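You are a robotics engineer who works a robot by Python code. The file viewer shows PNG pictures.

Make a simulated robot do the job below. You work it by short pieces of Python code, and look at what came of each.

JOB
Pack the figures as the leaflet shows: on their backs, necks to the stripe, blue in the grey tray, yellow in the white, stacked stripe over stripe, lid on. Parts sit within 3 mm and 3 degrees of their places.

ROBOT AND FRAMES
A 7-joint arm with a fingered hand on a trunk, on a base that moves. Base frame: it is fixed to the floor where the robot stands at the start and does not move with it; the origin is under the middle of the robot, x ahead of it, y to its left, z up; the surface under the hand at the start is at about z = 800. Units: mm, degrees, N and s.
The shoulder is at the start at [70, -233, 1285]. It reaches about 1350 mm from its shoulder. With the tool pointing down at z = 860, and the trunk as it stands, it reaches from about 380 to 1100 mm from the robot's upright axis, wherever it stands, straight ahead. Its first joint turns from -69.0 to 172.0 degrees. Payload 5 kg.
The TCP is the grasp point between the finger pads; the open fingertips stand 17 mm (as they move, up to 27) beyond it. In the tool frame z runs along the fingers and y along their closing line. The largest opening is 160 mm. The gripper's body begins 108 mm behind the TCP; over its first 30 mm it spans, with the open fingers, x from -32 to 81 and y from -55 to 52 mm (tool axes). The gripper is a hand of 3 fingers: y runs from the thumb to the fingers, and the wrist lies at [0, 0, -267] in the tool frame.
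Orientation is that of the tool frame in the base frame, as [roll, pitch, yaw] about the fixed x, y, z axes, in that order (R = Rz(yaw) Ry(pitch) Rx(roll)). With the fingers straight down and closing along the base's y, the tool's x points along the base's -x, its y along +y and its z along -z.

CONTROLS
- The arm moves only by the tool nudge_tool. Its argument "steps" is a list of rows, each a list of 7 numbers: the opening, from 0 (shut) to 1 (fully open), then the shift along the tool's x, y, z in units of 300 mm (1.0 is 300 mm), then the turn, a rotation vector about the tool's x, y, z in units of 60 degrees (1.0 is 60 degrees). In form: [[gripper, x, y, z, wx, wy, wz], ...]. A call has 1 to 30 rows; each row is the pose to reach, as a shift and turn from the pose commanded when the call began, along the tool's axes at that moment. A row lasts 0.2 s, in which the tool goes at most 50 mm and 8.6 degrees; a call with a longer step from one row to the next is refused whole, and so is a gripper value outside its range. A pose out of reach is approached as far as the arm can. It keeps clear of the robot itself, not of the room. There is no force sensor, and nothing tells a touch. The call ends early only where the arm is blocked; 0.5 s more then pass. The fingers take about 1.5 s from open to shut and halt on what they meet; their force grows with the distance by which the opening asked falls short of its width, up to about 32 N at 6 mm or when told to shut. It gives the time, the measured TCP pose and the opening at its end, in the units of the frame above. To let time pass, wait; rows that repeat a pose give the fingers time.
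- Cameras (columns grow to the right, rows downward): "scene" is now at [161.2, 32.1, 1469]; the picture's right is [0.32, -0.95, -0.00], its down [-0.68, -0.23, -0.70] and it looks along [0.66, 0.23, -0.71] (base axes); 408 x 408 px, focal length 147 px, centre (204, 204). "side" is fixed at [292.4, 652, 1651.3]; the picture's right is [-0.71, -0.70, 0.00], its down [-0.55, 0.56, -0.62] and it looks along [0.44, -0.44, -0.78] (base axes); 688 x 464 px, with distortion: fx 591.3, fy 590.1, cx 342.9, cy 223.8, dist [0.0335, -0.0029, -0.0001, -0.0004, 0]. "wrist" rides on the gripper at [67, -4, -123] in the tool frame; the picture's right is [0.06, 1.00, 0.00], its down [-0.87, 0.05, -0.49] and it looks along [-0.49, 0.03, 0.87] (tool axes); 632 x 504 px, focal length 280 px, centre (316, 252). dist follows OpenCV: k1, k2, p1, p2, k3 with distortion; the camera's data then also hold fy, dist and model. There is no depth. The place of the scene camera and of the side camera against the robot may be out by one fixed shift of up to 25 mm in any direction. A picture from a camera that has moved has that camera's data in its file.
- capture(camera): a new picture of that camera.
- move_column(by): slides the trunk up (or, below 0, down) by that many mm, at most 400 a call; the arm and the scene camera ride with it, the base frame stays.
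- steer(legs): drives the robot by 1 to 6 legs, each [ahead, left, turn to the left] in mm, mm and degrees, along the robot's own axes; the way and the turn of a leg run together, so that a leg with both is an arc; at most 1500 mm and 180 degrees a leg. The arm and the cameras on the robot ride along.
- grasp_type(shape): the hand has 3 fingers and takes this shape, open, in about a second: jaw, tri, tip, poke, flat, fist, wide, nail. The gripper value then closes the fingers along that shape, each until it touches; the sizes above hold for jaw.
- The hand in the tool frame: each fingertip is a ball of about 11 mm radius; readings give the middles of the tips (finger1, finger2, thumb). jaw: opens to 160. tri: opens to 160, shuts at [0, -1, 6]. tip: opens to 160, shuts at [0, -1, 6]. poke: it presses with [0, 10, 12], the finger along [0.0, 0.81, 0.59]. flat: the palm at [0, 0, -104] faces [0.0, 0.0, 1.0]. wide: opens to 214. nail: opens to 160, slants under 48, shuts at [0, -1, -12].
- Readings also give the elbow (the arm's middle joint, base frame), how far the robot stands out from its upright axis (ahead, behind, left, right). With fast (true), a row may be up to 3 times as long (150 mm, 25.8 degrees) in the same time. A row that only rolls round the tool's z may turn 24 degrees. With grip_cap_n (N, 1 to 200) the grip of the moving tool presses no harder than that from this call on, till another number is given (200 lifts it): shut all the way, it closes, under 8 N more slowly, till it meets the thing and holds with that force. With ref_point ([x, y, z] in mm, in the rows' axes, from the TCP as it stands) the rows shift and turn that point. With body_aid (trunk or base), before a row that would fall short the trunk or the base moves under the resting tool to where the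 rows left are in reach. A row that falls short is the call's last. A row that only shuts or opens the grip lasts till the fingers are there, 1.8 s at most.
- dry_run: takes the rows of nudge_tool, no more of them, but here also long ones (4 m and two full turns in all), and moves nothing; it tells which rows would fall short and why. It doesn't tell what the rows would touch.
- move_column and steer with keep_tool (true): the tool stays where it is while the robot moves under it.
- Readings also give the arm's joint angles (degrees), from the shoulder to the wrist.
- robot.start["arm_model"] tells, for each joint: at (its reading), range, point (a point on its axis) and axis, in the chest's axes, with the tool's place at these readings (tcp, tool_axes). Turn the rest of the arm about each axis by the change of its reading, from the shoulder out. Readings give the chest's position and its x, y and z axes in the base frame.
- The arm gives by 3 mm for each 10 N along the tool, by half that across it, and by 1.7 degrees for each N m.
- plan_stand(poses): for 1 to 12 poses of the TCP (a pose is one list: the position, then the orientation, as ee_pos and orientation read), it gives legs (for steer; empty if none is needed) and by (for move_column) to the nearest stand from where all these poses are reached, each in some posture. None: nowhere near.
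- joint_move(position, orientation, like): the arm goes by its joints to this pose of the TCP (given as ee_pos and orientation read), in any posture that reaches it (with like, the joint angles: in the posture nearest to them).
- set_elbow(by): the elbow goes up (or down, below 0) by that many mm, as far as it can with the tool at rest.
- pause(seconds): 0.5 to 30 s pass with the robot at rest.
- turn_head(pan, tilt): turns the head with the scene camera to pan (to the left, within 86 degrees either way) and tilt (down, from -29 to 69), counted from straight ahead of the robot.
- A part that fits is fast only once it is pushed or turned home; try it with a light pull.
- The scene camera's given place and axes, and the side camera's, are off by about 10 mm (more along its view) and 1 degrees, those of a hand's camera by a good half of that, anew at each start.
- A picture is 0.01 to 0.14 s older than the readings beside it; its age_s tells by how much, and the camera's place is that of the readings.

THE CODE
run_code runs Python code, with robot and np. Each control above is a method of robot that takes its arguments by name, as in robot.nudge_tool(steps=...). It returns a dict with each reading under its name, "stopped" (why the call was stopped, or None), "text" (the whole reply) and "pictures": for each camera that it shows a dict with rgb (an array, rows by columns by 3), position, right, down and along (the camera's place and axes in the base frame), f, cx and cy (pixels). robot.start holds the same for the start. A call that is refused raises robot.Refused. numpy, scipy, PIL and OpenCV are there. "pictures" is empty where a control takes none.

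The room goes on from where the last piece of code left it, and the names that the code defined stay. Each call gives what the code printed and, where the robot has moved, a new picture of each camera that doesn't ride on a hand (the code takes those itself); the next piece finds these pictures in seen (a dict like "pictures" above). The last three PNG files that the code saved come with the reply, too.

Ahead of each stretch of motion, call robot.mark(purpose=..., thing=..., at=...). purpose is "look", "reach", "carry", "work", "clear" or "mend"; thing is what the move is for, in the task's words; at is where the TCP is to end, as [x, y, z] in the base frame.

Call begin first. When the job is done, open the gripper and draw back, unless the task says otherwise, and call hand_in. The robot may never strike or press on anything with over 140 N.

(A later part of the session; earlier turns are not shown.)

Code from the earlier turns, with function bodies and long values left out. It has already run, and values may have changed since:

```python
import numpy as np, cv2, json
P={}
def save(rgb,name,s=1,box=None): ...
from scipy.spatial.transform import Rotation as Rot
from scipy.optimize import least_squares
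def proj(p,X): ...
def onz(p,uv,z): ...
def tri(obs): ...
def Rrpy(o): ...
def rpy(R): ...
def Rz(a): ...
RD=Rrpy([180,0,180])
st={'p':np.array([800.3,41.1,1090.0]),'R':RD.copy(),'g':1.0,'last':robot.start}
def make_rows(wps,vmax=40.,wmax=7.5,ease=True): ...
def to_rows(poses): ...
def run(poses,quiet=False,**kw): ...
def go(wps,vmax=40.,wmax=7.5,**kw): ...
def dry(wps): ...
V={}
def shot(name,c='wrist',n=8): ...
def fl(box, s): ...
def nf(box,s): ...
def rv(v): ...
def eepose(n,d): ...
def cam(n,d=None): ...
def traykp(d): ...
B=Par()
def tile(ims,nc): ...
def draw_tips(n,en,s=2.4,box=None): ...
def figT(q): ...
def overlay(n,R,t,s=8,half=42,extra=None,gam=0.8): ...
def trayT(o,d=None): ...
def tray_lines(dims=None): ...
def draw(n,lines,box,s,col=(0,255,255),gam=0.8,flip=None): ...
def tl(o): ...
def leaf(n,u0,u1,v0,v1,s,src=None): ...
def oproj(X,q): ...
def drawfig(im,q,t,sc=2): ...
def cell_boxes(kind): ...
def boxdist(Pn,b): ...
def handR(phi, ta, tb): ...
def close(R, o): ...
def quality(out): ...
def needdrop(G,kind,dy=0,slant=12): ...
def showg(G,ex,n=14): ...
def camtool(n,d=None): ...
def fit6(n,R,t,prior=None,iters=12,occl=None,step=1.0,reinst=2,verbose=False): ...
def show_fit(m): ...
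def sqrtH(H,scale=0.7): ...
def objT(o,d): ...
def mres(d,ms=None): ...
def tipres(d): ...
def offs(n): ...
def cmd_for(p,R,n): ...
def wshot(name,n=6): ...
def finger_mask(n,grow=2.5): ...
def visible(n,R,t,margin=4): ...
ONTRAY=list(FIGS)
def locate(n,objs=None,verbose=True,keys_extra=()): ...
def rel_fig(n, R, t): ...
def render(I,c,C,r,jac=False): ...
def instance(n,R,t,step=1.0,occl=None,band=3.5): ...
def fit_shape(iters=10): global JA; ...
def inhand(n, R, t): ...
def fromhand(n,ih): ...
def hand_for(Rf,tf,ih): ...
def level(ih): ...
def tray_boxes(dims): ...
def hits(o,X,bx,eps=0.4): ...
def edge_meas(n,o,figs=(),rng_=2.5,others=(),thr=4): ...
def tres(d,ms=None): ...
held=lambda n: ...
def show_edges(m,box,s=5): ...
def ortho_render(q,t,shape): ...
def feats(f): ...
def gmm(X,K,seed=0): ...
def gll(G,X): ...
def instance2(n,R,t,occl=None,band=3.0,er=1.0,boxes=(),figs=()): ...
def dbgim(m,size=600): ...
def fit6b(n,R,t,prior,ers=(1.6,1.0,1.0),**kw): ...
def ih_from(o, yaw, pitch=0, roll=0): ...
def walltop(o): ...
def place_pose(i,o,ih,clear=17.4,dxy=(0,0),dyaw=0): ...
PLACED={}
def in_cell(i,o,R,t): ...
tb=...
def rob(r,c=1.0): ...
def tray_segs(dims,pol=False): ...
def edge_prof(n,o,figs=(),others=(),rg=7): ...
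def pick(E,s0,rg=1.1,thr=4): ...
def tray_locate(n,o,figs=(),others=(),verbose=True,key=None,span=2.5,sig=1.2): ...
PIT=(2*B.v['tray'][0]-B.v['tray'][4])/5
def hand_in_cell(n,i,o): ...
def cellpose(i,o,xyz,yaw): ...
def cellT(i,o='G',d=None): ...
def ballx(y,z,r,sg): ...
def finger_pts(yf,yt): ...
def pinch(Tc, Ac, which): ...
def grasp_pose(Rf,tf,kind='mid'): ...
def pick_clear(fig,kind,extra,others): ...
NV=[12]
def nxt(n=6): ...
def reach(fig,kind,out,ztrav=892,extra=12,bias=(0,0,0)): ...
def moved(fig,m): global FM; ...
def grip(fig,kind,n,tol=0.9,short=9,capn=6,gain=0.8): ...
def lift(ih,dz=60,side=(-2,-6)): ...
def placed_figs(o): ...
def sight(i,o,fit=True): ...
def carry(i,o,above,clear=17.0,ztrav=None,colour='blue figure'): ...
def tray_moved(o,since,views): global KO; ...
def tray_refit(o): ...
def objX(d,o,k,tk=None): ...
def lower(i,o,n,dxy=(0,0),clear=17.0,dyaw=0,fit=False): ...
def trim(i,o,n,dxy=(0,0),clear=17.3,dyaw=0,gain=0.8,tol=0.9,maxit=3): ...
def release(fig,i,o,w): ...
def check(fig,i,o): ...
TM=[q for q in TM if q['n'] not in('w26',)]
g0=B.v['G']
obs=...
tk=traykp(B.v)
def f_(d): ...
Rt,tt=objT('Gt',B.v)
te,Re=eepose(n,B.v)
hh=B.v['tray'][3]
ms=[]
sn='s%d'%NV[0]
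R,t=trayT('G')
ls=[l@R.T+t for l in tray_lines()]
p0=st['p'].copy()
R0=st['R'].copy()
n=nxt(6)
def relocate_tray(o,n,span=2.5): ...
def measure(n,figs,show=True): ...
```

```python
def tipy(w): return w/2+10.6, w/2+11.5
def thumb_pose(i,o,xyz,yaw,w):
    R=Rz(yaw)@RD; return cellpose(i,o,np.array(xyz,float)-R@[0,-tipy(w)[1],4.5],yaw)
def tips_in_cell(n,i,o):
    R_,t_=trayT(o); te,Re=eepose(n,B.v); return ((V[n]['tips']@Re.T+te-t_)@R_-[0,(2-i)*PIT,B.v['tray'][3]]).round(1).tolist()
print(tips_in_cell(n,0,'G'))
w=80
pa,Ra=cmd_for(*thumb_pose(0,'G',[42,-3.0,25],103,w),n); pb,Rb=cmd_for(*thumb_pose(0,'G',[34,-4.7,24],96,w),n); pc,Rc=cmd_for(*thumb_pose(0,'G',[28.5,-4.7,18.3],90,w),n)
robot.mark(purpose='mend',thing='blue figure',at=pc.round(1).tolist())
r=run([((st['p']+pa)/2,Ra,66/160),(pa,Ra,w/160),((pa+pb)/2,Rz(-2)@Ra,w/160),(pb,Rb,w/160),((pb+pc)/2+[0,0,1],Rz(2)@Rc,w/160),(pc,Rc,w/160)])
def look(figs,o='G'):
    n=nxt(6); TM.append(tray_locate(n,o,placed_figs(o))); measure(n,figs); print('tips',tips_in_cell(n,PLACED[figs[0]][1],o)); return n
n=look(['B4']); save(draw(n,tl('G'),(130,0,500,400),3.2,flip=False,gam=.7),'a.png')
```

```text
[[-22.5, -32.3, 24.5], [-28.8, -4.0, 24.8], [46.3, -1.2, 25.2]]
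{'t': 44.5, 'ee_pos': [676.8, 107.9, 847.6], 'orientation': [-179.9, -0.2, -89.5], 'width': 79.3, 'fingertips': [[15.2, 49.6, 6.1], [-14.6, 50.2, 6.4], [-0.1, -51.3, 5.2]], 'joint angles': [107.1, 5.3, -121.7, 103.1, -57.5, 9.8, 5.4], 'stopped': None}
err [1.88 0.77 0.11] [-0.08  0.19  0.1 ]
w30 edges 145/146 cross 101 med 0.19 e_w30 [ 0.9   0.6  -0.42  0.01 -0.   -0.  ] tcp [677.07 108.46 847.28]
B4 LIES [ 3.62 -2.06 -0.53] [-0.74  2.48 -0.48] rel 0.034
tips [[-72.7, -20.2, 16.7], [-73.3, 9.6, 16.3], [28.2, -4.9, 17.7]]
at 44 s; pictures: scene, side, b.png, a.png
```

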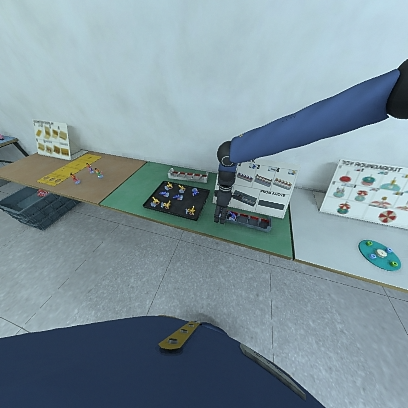

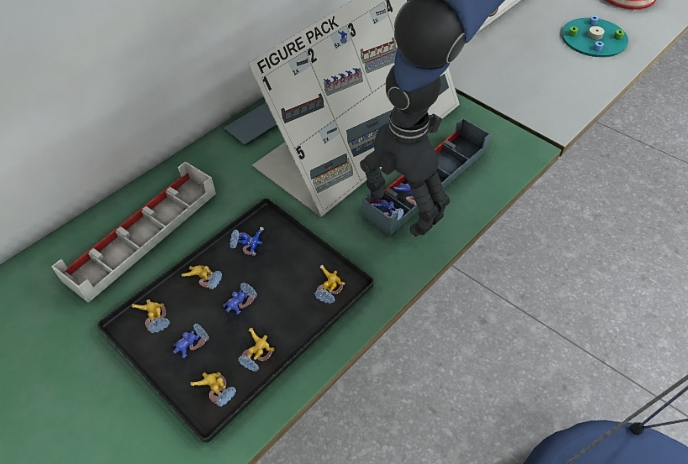

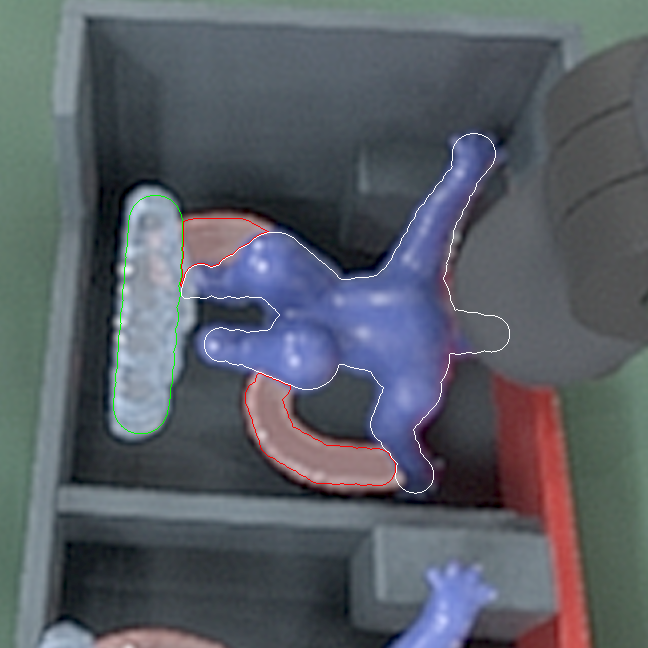

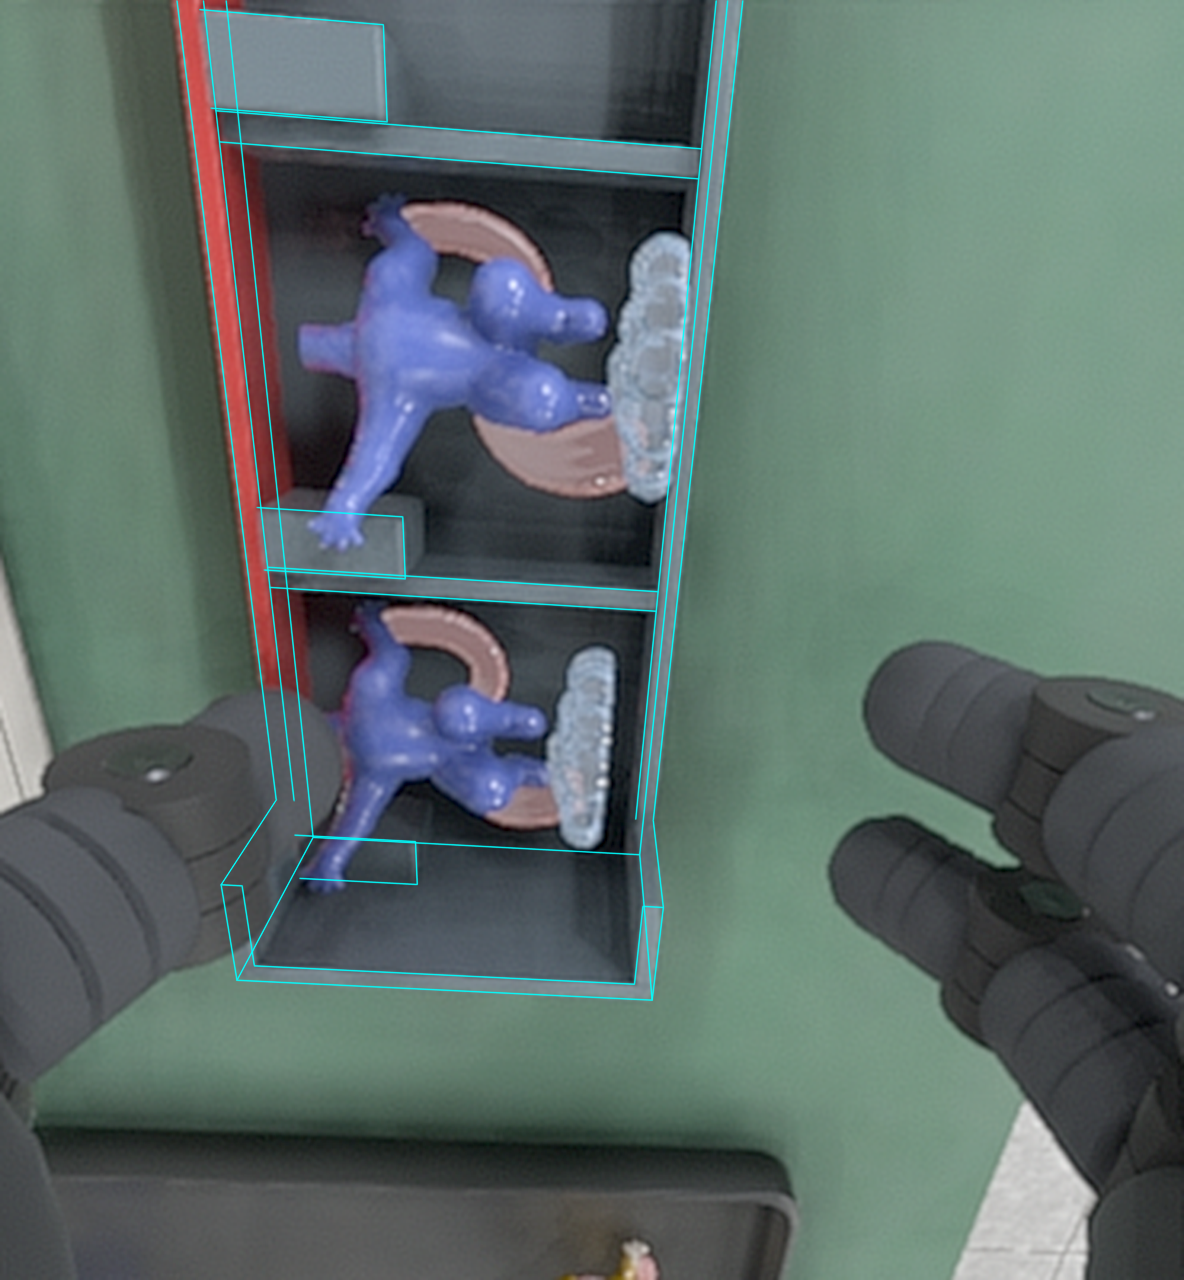

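```python
p0=st['p'].copy()
r=run([(p0+[dx,dy,0],st['R'].copy(),st['g']) for dx,dy in[(-2,.1),(-4,.3),(-5.5,.5)]])
n=look(['B4'])
```

```text
{'t': 45.4, 'ee_pos': [669.9, 108.9, 848.1], 'orientation': [-179.8, -0.1, -89.4], 'width': 79.4, 'fingertips': [[15.2, 49.6, 6.1], [-14.6, 50.2, 6.4], [-0.1, -51.3, 5.2]], 'joint angles': [107.1, 5.4, -121.5, 103.9, -57.6, 9.4, 6.0], 'stopped': None}
err [0.48 1.27 0.61] [0.02 0.1  0.2 ]
w31 edges 149/149 cross 103 med 0.15 e_w31 [ 0.92 -0.61 -0.04 -0.01 -0.01 -0.01] tcp [670.77 108.56 847.67]
B4 LIES [ 2.78 -1.99 -0.91] [-0.56  1.84 -1.59] rel 0.033
tips [[-79.0, -20.2, 17.0], [-79.7, 9.6, 16.6], [21.9, -4.7, 18.1]]
at 45 s; pictures: scene, side, b.png
```

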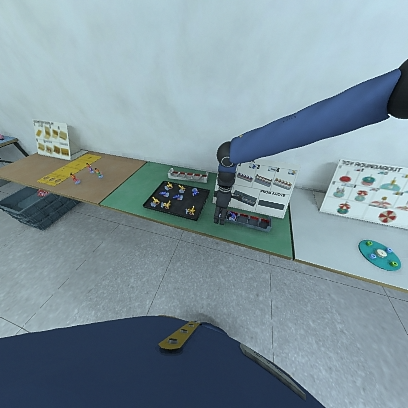

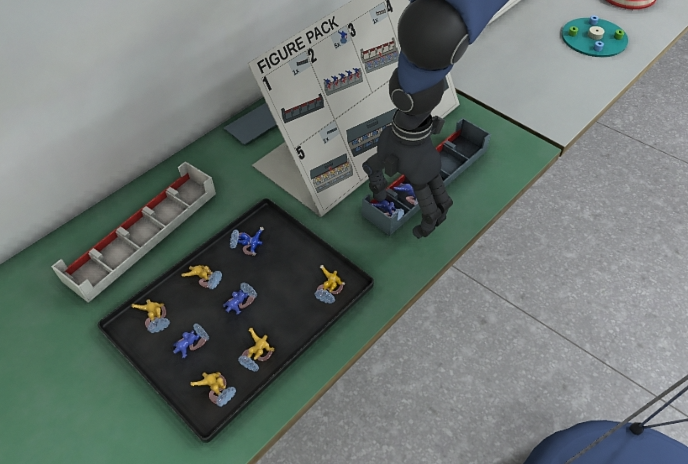

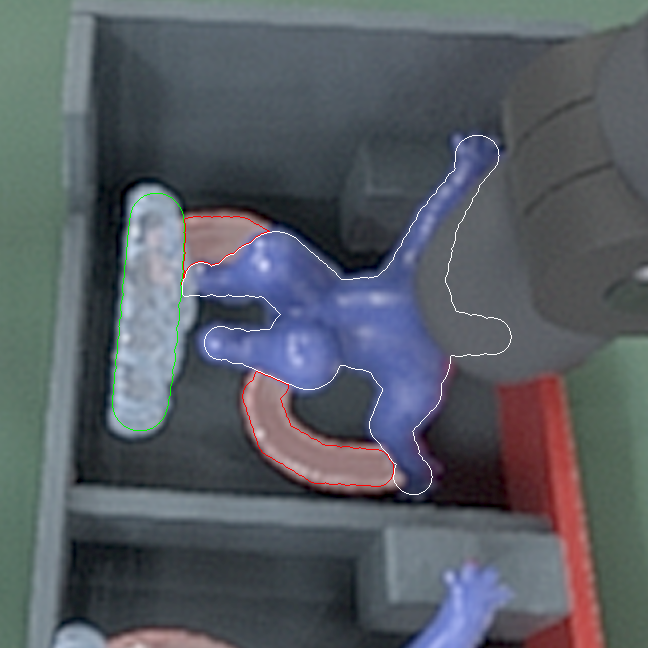

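```python
p0=st['p'].copy()
r=run([(p0+[dx,dy,0],st['R'].copy(),st['g']) for dx,dy in[(-1,.7),(-2,1.3)]])
n=look(['B4'])
```

```text
{'t': 46.2, 'ee_pos': [667.5, 110.1, 847.1], 'orientation': [-179.8, -0.2, -89.4], 'width': 79.4, 'fingertips': [[15.2, 49.6, 6.1], [-14.6, 50.2, 6.4], [-0.1, -51.3, 5.2]], 'joint angles': [107.2, 5.0, -121.9, 104.1, -57.1, 9.3, 6.5], 'stopped': None}
err [ 0.08  1.17 -0.39] [-0.08  0.09  0.2 ]
w32 edges 145/148 cross 99 med 0.21 e_w32 [ 1.22 -0.57 -0.17 -0.01 -0.01 -0.01] tcp [667.44 110.07 847.35]
B4 LIES [ 0.76 -1.41 -0.67] [-0.22  1.11 -1.48] rel 0.029
tips [[-82.3, -18.7, 16.7], [-83.0, 11.1, 16.3], [18.5, -3.2, 17.8]]
at 46 s; pictures: scene, side, b.png
```

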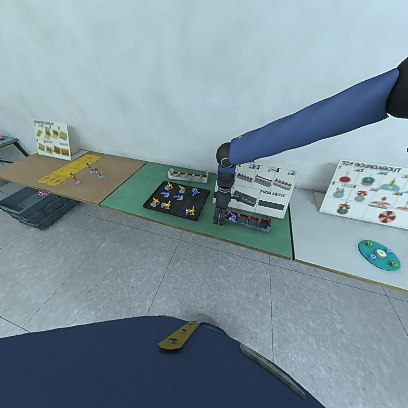

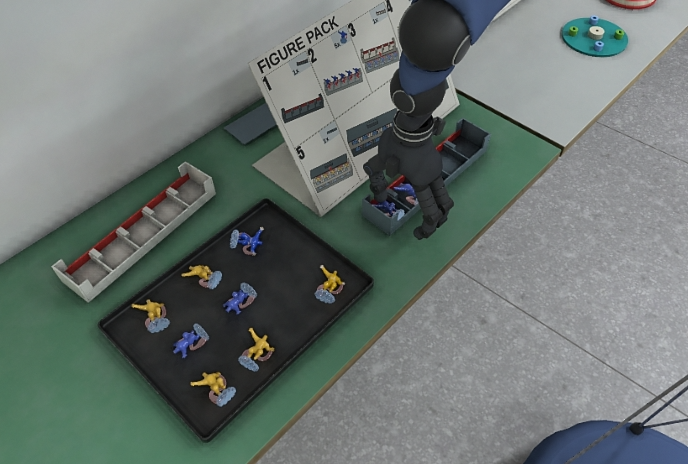

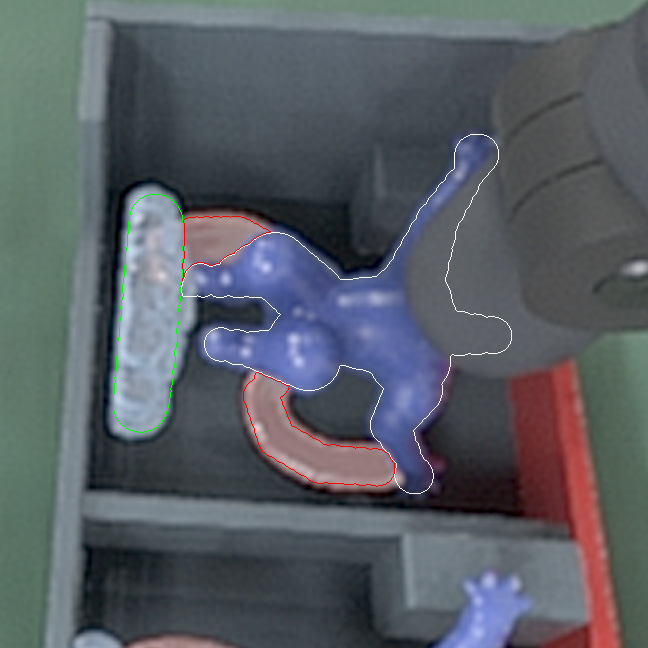

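```python
yf=tipy(80)[0]-0.6
p0=st['p'].copy()
pa,Ra=cmd_for(*cellpose(1,'G',[-48+yf,-4.1,30],90),n); pb,Rb=cmd_for(*cellpose(1,'G',[-42+yf,-4.1,19.3],90),n)
robot.mark(purpose='mend',thing='blue figure',at=pb.round(1).tolist())
r=go([(p0+[2,-1,6],None,None,6),(p0+[5,-8,17],None,None,14),(np.r_[p0[0]+22,pa[1]+12,p0[2]+17],Ra,None,25),(pa,Ra,None,14),(pb+[-3,0,2],Rb,None,8),(pb,Rb,None,4)])
n=look(['B1','B4'])
```

```text
{'t': 48.4, 'ee_pos': [709.0, 51.0, 843.4], 'orientation': [-180.0, 0.1, -89.9], 'width': 79.4, 'fingertips': [[15.2, 49.6, 6.1], [-14.6, 50.2, 6.4], [-0.1, -51.3, 5.2]], 'joint angles': [107.5, 10.0, -124.2, 102.6, -56.4, 10.2, 0.4], 'stopped': None}
err [ 0.38  0.41 -0.5 ] [-0.    0.12 -0.2 ]
w33 edges 192/196 cross 121 med 0.18 e_w33 [ 1.39  0.71  0.2   0.03 -0.01 -0.  ] tcp [709.41  52.   844.42]
B1 LIES [-2.7  -3.9  -0.48] [0.77 2.38 0.64] rel 0.036
B4 LIES [ 0.86 -1.55 -0.12] [-1.72  2.34 -0.51] rel 0.032
tips [[-40.9, -18.7, 13.8], [-41.3, 11.1, 13.6], [60.1, -4.1, 14.8]]
at 48 s; pictures: scene, side, b.png
```

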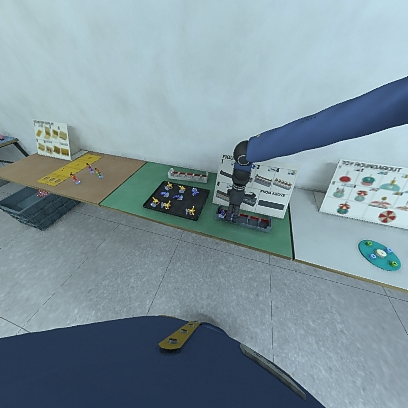

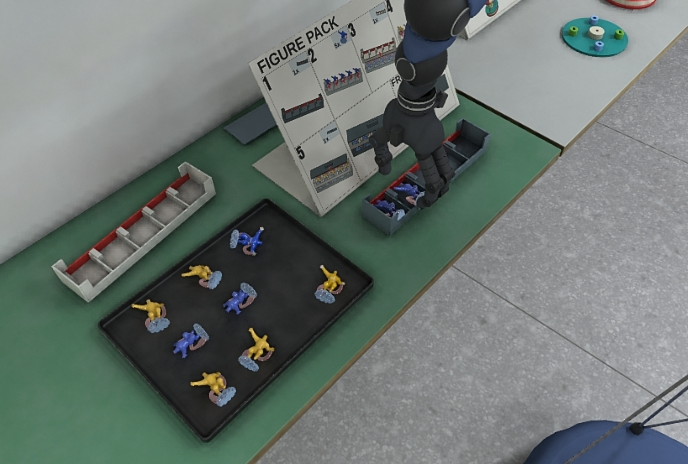

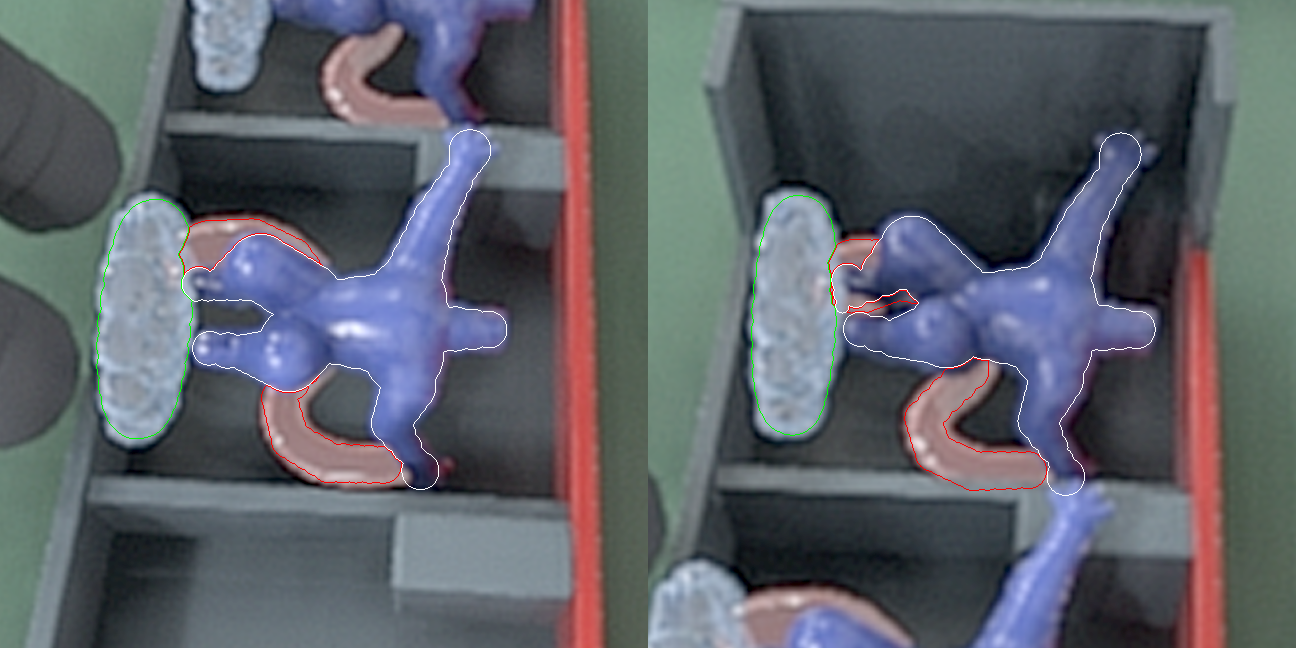

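```python
tray_refit('G')
p0=st['p'].copy()
r=run([(p0+[dx,0,dz],st['R'].copy(),st['g']) for dx,dz in[(1.5,-.4),(3,-.6),(4.4,-.6)]])
n=look(['B1'])
```

```text
G [700.16  -2.11 806.24   0.49] [0.24 0.23 0.09 0.07]
{'t': 49.5, 'ee_pos': [713.0, 51.9, 843.3], 'orientation': [-180.0, 0.1, -89.9], 'width': 79.4, 'fingertips': [[15.2, 49.6, 6.1], [-14.6, 50.2, 6.4], [-0.1, -51.3, 5.2]], 'joint angles': [107.3, 9.9, -124.2, 101.9, -56.4, 10.4, -0.1], 'stopped': None}
err [-0.02  1.31  0.  ] [-0.    0.12 -0.2 ]
w34 edges 189/191 cross 123 med 0.20 e_w34 [ 0.27 -0.38  0.29  0.02 -0.    0.01] tcp [713.2   52.51 843.61]
B1 LIES [ 0.48 -4.07  0.15] [0.61 2.04 0.62] rel 0.031
tips [[-36.2, -18.2, 13.0], [-36.6, 11.6, 12.8], [64.8, -3.6, 13.9]]
at 49 s; pictures: scene, side, b.png
```

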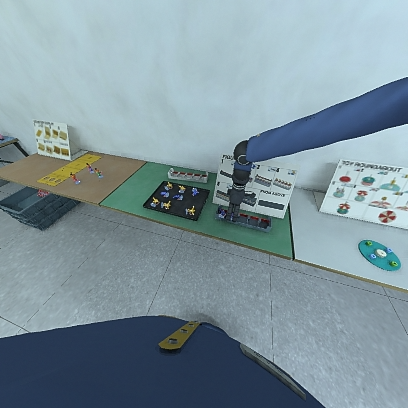

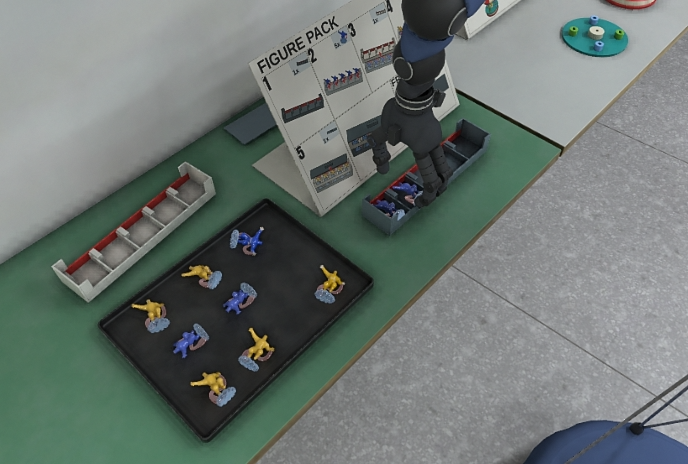

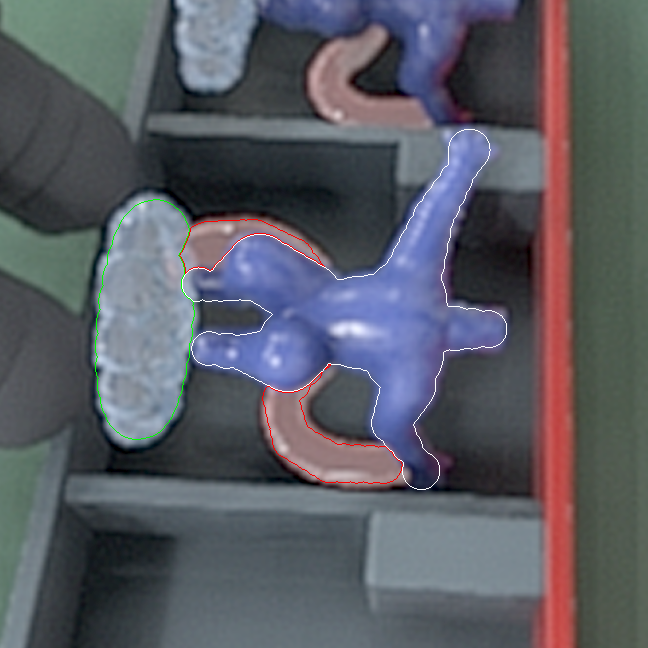

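```python
for k in PLACED: o,i,l,y=PLACED[k]; PLACED[k]=(o,i,l,y+0.6)
def measure(n,figs,show=True):
    ims=[]
    for fig in figs:
        o,i,l,yaw=PLACED.pop(fig); Rt,tt=trayT(o)
        m=fit6b(n,Rt@Rz(yaw),tt+Rt@(np.r_[l[:2],-.3]+[0,(2-i)*PIT,B.v['tray'][3]]),[5,5,.6,3,3,10],ers=(2.0,1.6,1.0,1.0),boxes=tb(o),figs=placed_figs(o)); l,a=in_cell(i,o,m['R'],m['t']); print(fig,'LIES',l,a,'rel %.3f'%m['rel'])
        PLACED[fig]=(o,i,l,a[2]); ims.append(overlay(n,m['R'],m['t'],s=12,half=45,gam=.65))
    if show: save(tile(ims,min(3,len(ims))),'b.png')
def mkgrasp(Tc,Ac,which,freez):
    Tc,Ac=np.array(Tc,float),np.array(Ac,float)
    def f(x):
        R=rv([x[3],x[4],0])@Rz(x[5]-90)@RD; yf,yt=tipy(x[6]); s=15 if which==0 else -15
        return np.r_[x[:3]+R@[0,-yt,4.5]-Tc,x[:3]+R@[s,yf,6]-Ac,(x[:3]+R@[-s,yf,6])[2]-freez]
    x=least_squares(f,[0,0,10,0,0,180,45]).x; return (x[:3].round(2).tolist(),round(x[5],1),round(x[6],1),(round(x[3],1),round(x[4],1)))
GK={'mid':([-1.8,0,9.8],180,51,(0,0)),'right':mkgrasp([28,11,8.7],[-36.5,6.5,10],0,12.5),'left':mkgrasp([35.3,-.5,3.8],[-36.5,-.5,7.3],1,9.8)}; print(GK)
def grasp_pose(Rf,tf,kind='mid'):
    o,phi,w,tl_=GK[kind]; return tf+Rf@np.array(o), Rf@rv([tl_[0],tl_[1],0])@Rz(phi-90)@RD
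_fp0=finger_pts
def finger_pts(yf,yt):
    p=_fp0(yf,yt); ex=[]
    for k in range(3):
        a,b=p[p[:,4]==k][[0,6]]; u=(a-b)[:3]; u/=np.linalg.norm(u); dn=np.array([0,u[2],-u[1]])*(1 if k<2 else -1)
        for dx in(-5,0,5): ex.append(np.r_[a[:3]+dn*(a[3]-1)+u*10+[dx,0,0],1.2,k])
    return np.vstack([p,ex])
for fig in ONTRAY:
    oth=[o for o in ONTRAY if o!=fig and (fig[0]=='B' or o[0]=='Y')]
    print(fig,B.v[fig],[pick_clear(fig,k,12,oth) for k in GK])
def reach(fig,kind,out,ztrav=892,extra=13,bias=(0,0,0),stop=1.0):
    pg,Rg=grasp_pose(*objT(fig,B.v),kind); g=(GK[kind][2]+extra+1)/160; p0=st['p'].copy(); colour='blue figure' if fig[0]=='B' else 'yellow figure'
    wps=[(p0+w[:3],None,None,w[3]) for w in np.array(out,float)]
    a=wps[-1][0] if wps else p0; pe=pg+np.array(bias); d=pe-a; d[2]=0; D=np.linalg.norm(d); d/=D
    w2=wps+[(np.r_[(a+d*min(25,D/3))[:2],max(ztrav,a[2])],None,None,40),(np.r_[(pe-d*18)[:2],max(ztrav,a[2])-4],Rg,g,45),(pe+[0,0,36],Rg,g,30)]
    if stop<12: w2+=[(pe+[0,0,12],Rg,g,20)]
    if stop<36: w2+=[(pe+[0,0,stop],Rg,g,12)]
    poses=make_rows(w2); k=0
    if wps:
        k=next(j for j,q in enumerate(poses) if q[0][2]>=a[2]-1e-6)+1
    robot.mark(purpose='reach',thing=colour,at=pg.round(1).tolist())
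    dr=robot.dry_run(steps=to_rows([poses[int(j)] for j in np.linspace(0,len(poses)-1,min(30,len(poses)))]))['text']; assert dr.startswith('every row'),dr
    r=run(poses); n=nxt(); ms=locate(n,verbose=False); print(n,[m['obj'] for m in ms],'e',B.v['e_'+n])
    m=fit6(n,*objT(fig,B.v),prior=[10,10,.3,.5,.5,10],occl=finger_mask(n,0)); print(show_fit(m),B.v[fig]); print('TCP in fig',rel_fig(n,*objT(fig,B.v)),'want',GK[kind])
    save(draw_tips(n,n,4,(150,110,510,360)),'a.png'); return n
n=reach('B3','right',[(-3,0,3,6),(-4,0,40,25)])
```

```text
{'mid': ([-1.8, 0, 9.8], 180, 51, (0, 0)), 'right': ([-3.19, 15.71, 15.22], np.float64(170.6), np.float64(40.8), (np.float64(5.3), np.float64(2.9))), 'left': ([0.92, -7.37, 11.43], np.float64(192.1), np.float64(48.2), (np.float64(-5.8), np.float64(4.0)))}
B2 [746.09 519.35  89.73] ['mid: B3 11.3 own 4.4', 'right: B3 18.8 own 2.0', 'left: rim 15.7 own 3.2']
B3 [747.91 419.8   96.79] ['mid: B2 13.0 own 4.4', 'right: B2 20.4 own 2.0', 'left: B2 11.5 own 3.2']
B5 [ 827.92  330.94 -148.18] ['mid: rim -2.1 own 4.4', 'right: rim 0.4 own 2.0', 'left: rim 8.3 own 3.2']
Y1 [662.07 533.45   1.91] ['mid: rim -4.6 own 4.4', 'right: rim -2.1 own 2.0', 'left: rim -4.5 own 3.2']
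Y2 [659.94 453.63 -73.3 ] ['mid: Y1 1.9 own 4.4', 'right: Y1 9.7 own 2.0', 'left: rim -1.5 own 3.2']
Y3 [663.8  293.45 -65.99] ['mid: rim 2.3 own 4.4', 'right: rim 13.0 own 2.0', 'left: rim -1.5 own 3.2']
Y4 [827.44 526.63 -16.05] ['mid: rim 2.4 own 4.4', 'right: rim 7.4 own 2.0', 'left: rim 1.2 own 3.2']
Y5 [830.68 427.58  16.36] ['mid: rim -0.3 own 4.4', 'right: rim 9.6 own 2.0', 'left: rim -1.2 own 3.2']
Traceback (most recent call last):
  File "code61", line 44, in <module>
    n=reach('B3','right',[(-3,0,3,6),(-4,0,40,25)])
  File "code61", line 40, in reach
    dr=robot.dry_run(steps=to_rows([poses[int(j)] for j in np.linspace(0,len(poses)-1,min(30,len(poses)))]))['text']; assert dr.startswith('every row'),dr
                                                                                                                             ~~~~~~~~~~~~~^^^^^^^^^^^^^
AssertionError: would fall short: row 16, 17, 18, 19 (row 16: joint 2, 5 at its end (1 is at the shoulder); short by 27.0 mm and 3.0 degrees; no clear posture reaches the last pose from here; it does with the base 100.0 mm ahead and 0.0 to the left; it does with the tool turned by [15.0, -1.0, -1.0] degrees about the base axes; with body_aid the robot looks for a place from which the rows are in reach)
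fingertips at the last pose, as now bent (base frame): [[745.0, 365.0, 832.0], [715.0, 366.0, 834.0], [735.0, 467.0, 827.0]]
at 49 s; pictures: scene, side
```

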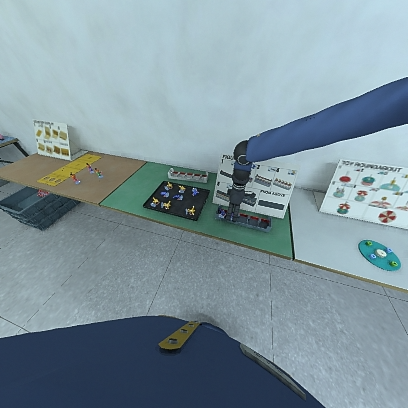

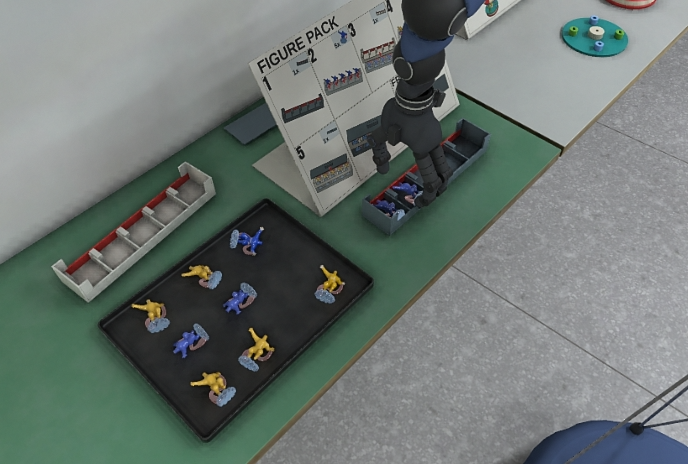

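```python
f=fl((0,0),2.4)
print('wall foot',onz(cam('w2'),[f(380,175),f(700,179),f(1110,191)],800),onz(cam('w1'),[f(400,323),f(780,336)],800),onz(cam('s0'),[(0,263),(100,208),(200,145),(250,110)],800))
print('table front',onz(cam('s0'),[(250,463),(400,309),(558,152)],800))
print('lid NL',tri([(cam('s0'),(246,144)),(cam('w2'),f(1140,262))]),'FL',tri([(cam('s0'),(223.5,128)),(cam('w2'),f(1121,193))]))
save(np.hstack([draw('w2',[],(450,60,520,130),10),draw('s0',[],(215,90,285,160),10)]),'a.png')
def pz(p,R): return [float(x) for x in p]+[float(x) for x in rpy(R)]
poses=[pz(*grasp_pose(*objT(f_,B.v),k)) for f_,k in[('B2','mid'),('B3','right'),('B5','mid'),('Y1','right'),('Y4','mid'),('Y2','mid')]]
poses+=[pz([700,-105,843],rv([5,3,0])@Rz(81)@RD),pz([700,108,890],rv([-6,4,0])@Rz(102)@RD),pz([980,446,823],Rz(97)@RD),pz([1061,25,825],RD)]
print(robot.plan_stand(poses=poses)['text'])
am=robot.start['arm_model']; print(st['last']['text'])
```

```text
wall foot [[1102.77  671.1   800.  ]
 [1110.68  450.83  800.  ]
 [1112.43  174.99  800.  ]] [[1110.28  508.49  800.  ]
 [1112.71  207.81  800.  ]] [[1109.81  648.38  800.  ]
 [1096.15  464.09  800.  ]
 [1097.65  234.02  800.  ]
 [1106.66   94.43  800.  ]]
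table front [[ 546.75  566.42  800.  ]
 [ 556.95  240.17  800.  ]
 [ 566.56 -250.74  800.  ]]
lid NL (array([1029.04,  172.48,  804.87]), [array([-1. ,  0.5]), array([-1.8, -0. ])]) FL (array([1094.58,  174.74,  808.78]), [array([-0.2,  0.1]), array([-0.4,  0. ])])
legs: [[225.0, 150.0, 0.0]]
by: 0.0
t: 49.5
ee_pos: [713.0, 51.9, 843.3]
orientation: [-180.0, 0.1, -89.9]
width: 79.4
shape: tip
fingertips: [[15.2, 49.6, 6.1], [-14.6, 50.2, 6.4], [-0.1, -51.3, 5.2]]
joint angles: [107.3, 9.9, -124.2, 101.9, -56.4, 10.4, -0.1]
elbow: [609.9, -298.5, 1433.2]
joints allow a turn about the tool's z of: [180.0, -180.0]
trunk travel left (down, up): [-675.0, 265.0]
robot x, y, heading: [-2.3, 2.2, 0.0]
stands out: [805.0, 280.0, 280.0, 385.0]
chest position: [6.3, -3.2, 1284.2]
chest axes: [[1.0, 0.0, -0.005], [0.0, 1.0, 0.0019], [0.005, -0.0019, 1.0]]
head pan, tilt: [18.8, 45.2]
at 49 s; pictures: scene, side, a.png
```

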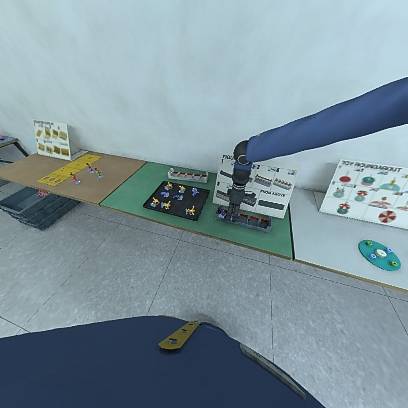

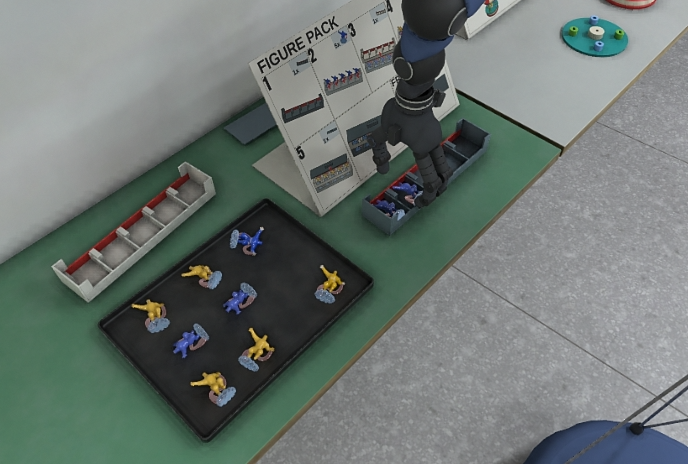

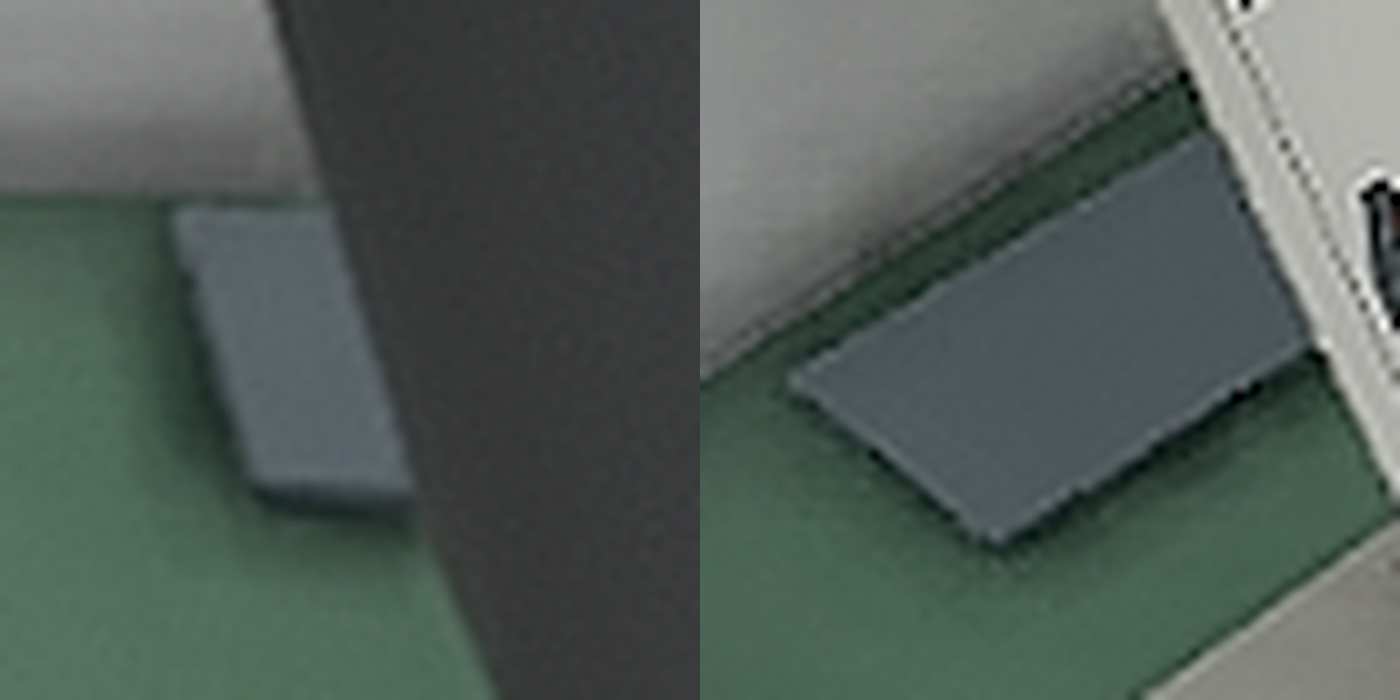

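```python
AP=np.array(am['point']); AX=np.array(am['axis']); AX/=np.linalg.norm(AX,axis=1,keepdims=True); Q0=np.array(am['at']); QR=np.array(am['range']); TC0=np.array(am['tcp']); TR0=np.array(am['tool_axes']).T
def fk(q):
    R=np.eye(3); t=np.zeros(3); pts=[]
    for i in range(7):
        pts.append(R@AP[i]+t); Ri=rv(AX[i]*(q[i]-Q0[i])); t=t+R@(AP[i]-Ri@AP[i]); R=R@Ri
    return R@TC0+t,R@TR0,np.array(pts)
l=st['last']; print(fk(np.array(l['joint angles']))[0]@np.array(l['chest axes'])+l['chest position'],l['ee_pos'])
def ik(p,R,base,q0,cz=1284.):
    ch=np.array([base[0]+8.5,base[1]-3,cz]); mid=QR.mean(1); hw=(QR[:,1]-QR[:,0])/2
    def f(q):
        t,Rr,_=fk(q); mg=np.minimum(q-QR[:,0],QR[:,1]-q)
        return np.r_[(t+ch-p),np.degrees(Rot.from_matrix(Rr@R.T).as_rotvec())*5,0.03*np.maximum(35-mg,0)**1.5*.2,0.002*(q-q0)]
    r=least_squares(f,q0); q=r.x; return q,np.abs(r.fun[:6]).max(),np.minimum(q-QR[:,0],QR[:,1]-q).min()
names=['B2','B3','B5','Y1','Y4','Y2','c4','c0w','W','lid']
for base in[(225,150),(200,200),(170,230),(220,240)]:
    out=[]
    for nm,ps in zip(names,poses):
        q0=np.array([105,5,-118,95,-58,12,91-((ps[5]+180+100)%360-100)]); q,e,mg=ik(np.array(ps[:3]),Rrpy(ps[3:]),base,q0); out.append('%s %.0f%s'%(nm,mg,'!' if e>1 else ''))
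    print(base,out)
save(P['scene']['rgb'],'a.png',3)
```

```text
[708.33  53.39 847.55] [713.0, 51.9, 843.3]
(225, 150) ['B2 4', 'B3 11', 'B5 12', 'Y1 3', 'Y4 4', 'Y2 7', 'c4 6', 'c0w 11', 'W 10', 'lid 23']
(200, 200) ['B2 9', 'B3 16', 'B5 15', 'Y1 9', 'Y4 9', 'Y2 12', 'c4 10', 'c0w 11', 'W 14', 'lid 22']
(170, 230) ['B2 12', 'B3 19', 'B5 19', 'Y1 12', 'Y4 11', 'Y2 15', 'c4 14', 'c0w 14', 'W 16', 'lid 22']
(220, 240) ['B2 12', 'B3 19', 'B5 14', 'Y1 11', 'Y4 12', 'Y2 14', 'c4 9', 'c0w 7', 'W 19', 'lid 22']
at 49 s; pictures: a.png
```

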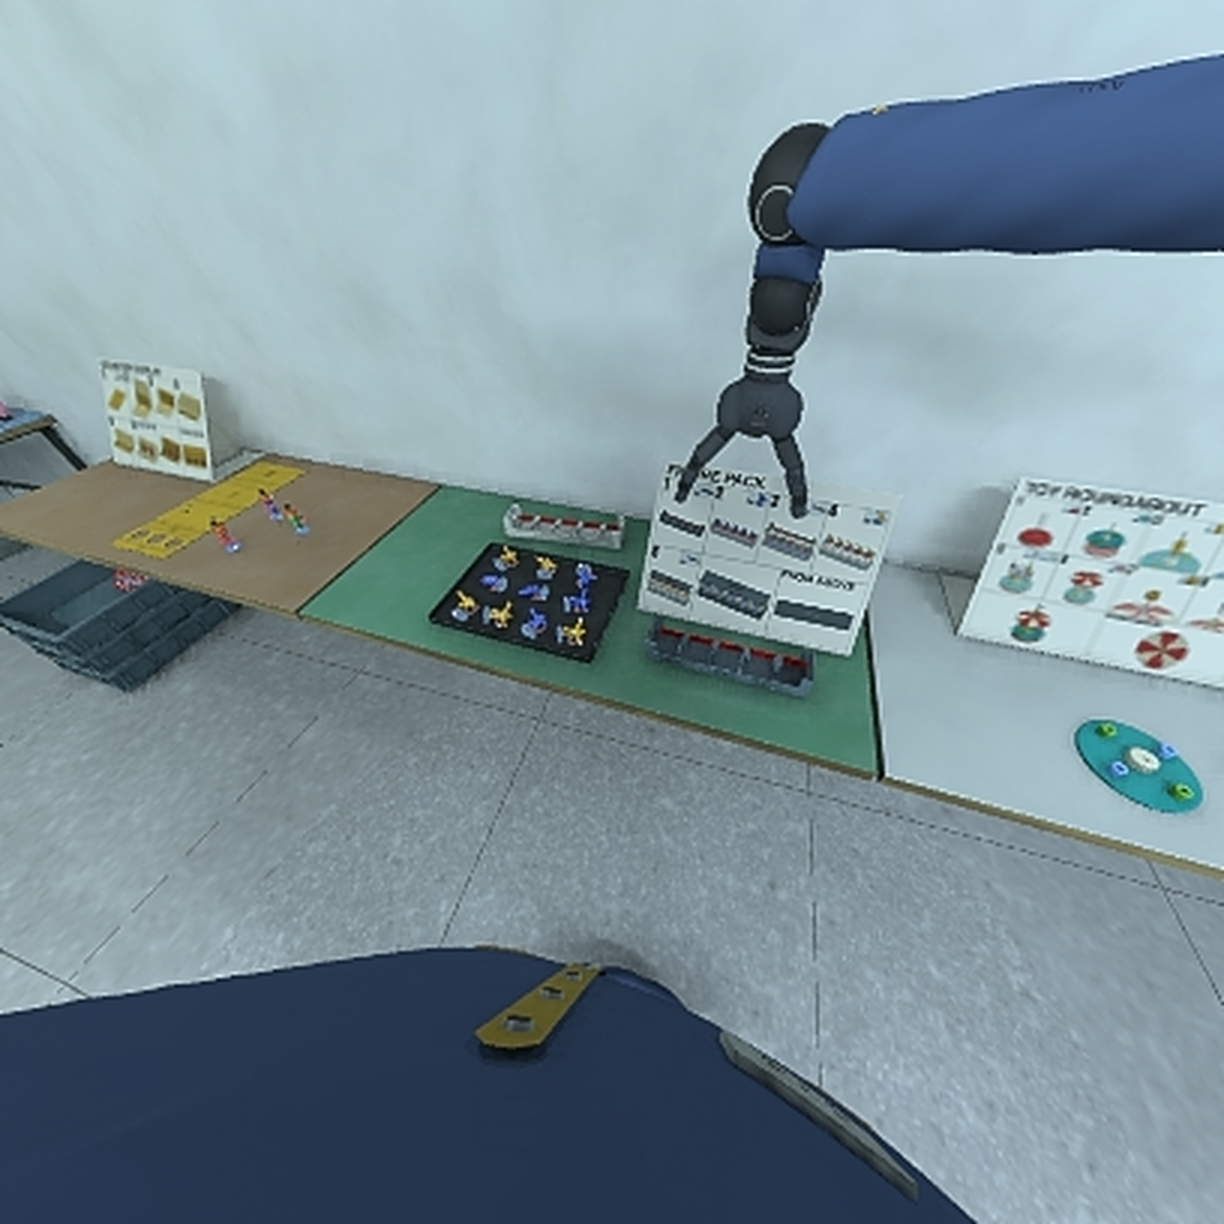

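```python
for base in[(150,270),(130,310),(170,310)]:
    out=[]
    for nm,ps in zip(names,poses):
        q0=np.array([105,5,-118,95,-58,12,91-((ps[5]+180+100)%360-100)]); q,e,mg=ik(np.array(ps[:3]),Rrpy(ps[3:]),base,q0); out.append('%s %.0f%s'%(nm,mg,'!' if e>1 else ''))
    print(base,out)
pg,Rg=grasp_pose(*objT('B3',B.v),'right'); leg=np.array([140.,290.,0.]); pa=np.r_[pg[:2]-leg[:2],905]; p0=st['p'].copy(); g=(GK['right'][2]+15)/160
wps=[(p0+[-3,0,3],None,None,6),(p0+[-5,0,42],None,None,25),(pa,Rg,g,40)]
dry([w[:3] for w in wps])
```

```text
(150, 270) ['B2 16', 'B3 23', 'B5 22', 'Y1 16', 'Y4 15', 'Y2 20', 'c4 16', 'c0w 15', 'W 19', 'lid 21']
(130, 310) ['B2 20', 'B3 25', 'B5 24', 'Y1 20', 'Y4 19', 'Y2 24', 'c4 15', 'c0w 17', 'W 22', 'lid 20']
(170, 310) ['B2 19', 'B3 25', 'B5 22', 'Y1 19', 'Y4 19', 'Y2 22', 'c4 14', 'c0w 12', 'W 24', 'lid 21']
every row is in reach
fingertips at the last pose, as now bent (base frame): [[605.0, 75.0, 901.0], [575.0, 76.0, 904.0], [595.0, 177.0, 897.0]]
at 49 s; pictures: scene, side
```

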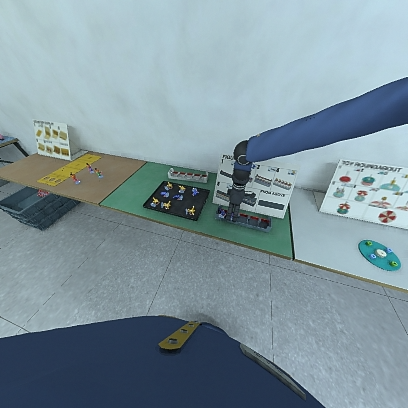

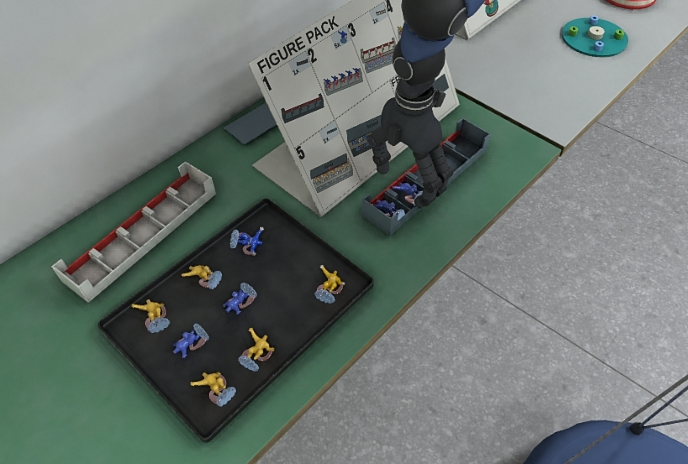

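```python
robot.mark(purpose='reach',thing='blue figure',at=pg.round(1).tolist())
r0=go(wps)
r=robot.steer(legs=[[140.,290.,0.]]); st['last']=r; print(r['text'])
print(robot.dry_run(steps=[[st['g'],0,0,0,0,0,0]])['text'])
n=nxt(8); save(V[n]['sh'],'a.png',2.2)
```

```text
{'t': 52.9, 'ee_pos': [592.6, 126.2, 904.8], 'orientation': [176.1, 4.9, -2.7], 'width': 55.5, 'fingertips': [[14.9, 38.4, 7.8], [-14.2, 39.0, 7.8], [0.2, -39.4, 5.2]], 'joint angles': [118.4, -1.3, -126.1, 109.9, -49.3, 21.3, -70.3], 'stopped': None}
err [-0.09  1.43 -0.2 ] [-0.16  0.16  0.08]
t: 55.4
ee_pos: [732.7, 421.0, 904.6]
orientation: [176.0, 4.8, -2.1]
width: 55.2
shape: tip
fingertips: [[14.9, 38.4, 7.8], [-14.2, 39.0, 7.8], [0.2, -39.4, 5.2]]
joint angles: [118.4, -1.2, -126.0, 110.0, -49.3, 21.2, -70.2]
elbow: [716.0, 104.7, 1527.5]
trunk travel left (down, up): [-675.0, 265.0]
robot x, y, heading: [144.4, 286.5, 0.6]
stands out: [696.0, 280.0, 280.0, 315.0]
chest position: [146.8, 285.6, 1284.9]
chest axes: [[0.9999, 0.012, -0.0048], [-0.012, 0.9999, 0.0007], [0.0048, -0.0007, 1.0]]
head pan, tilt: [18.8, 45.2]
every row is in reach
fingertips at the last pose, as now bent (base frame): [[745.0, 381.0, 899.0], [716.0, 381.0, 902.0], [733.0, 459.0, 897.0]]
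at 55 s; pictures: scene, side, a.png
```

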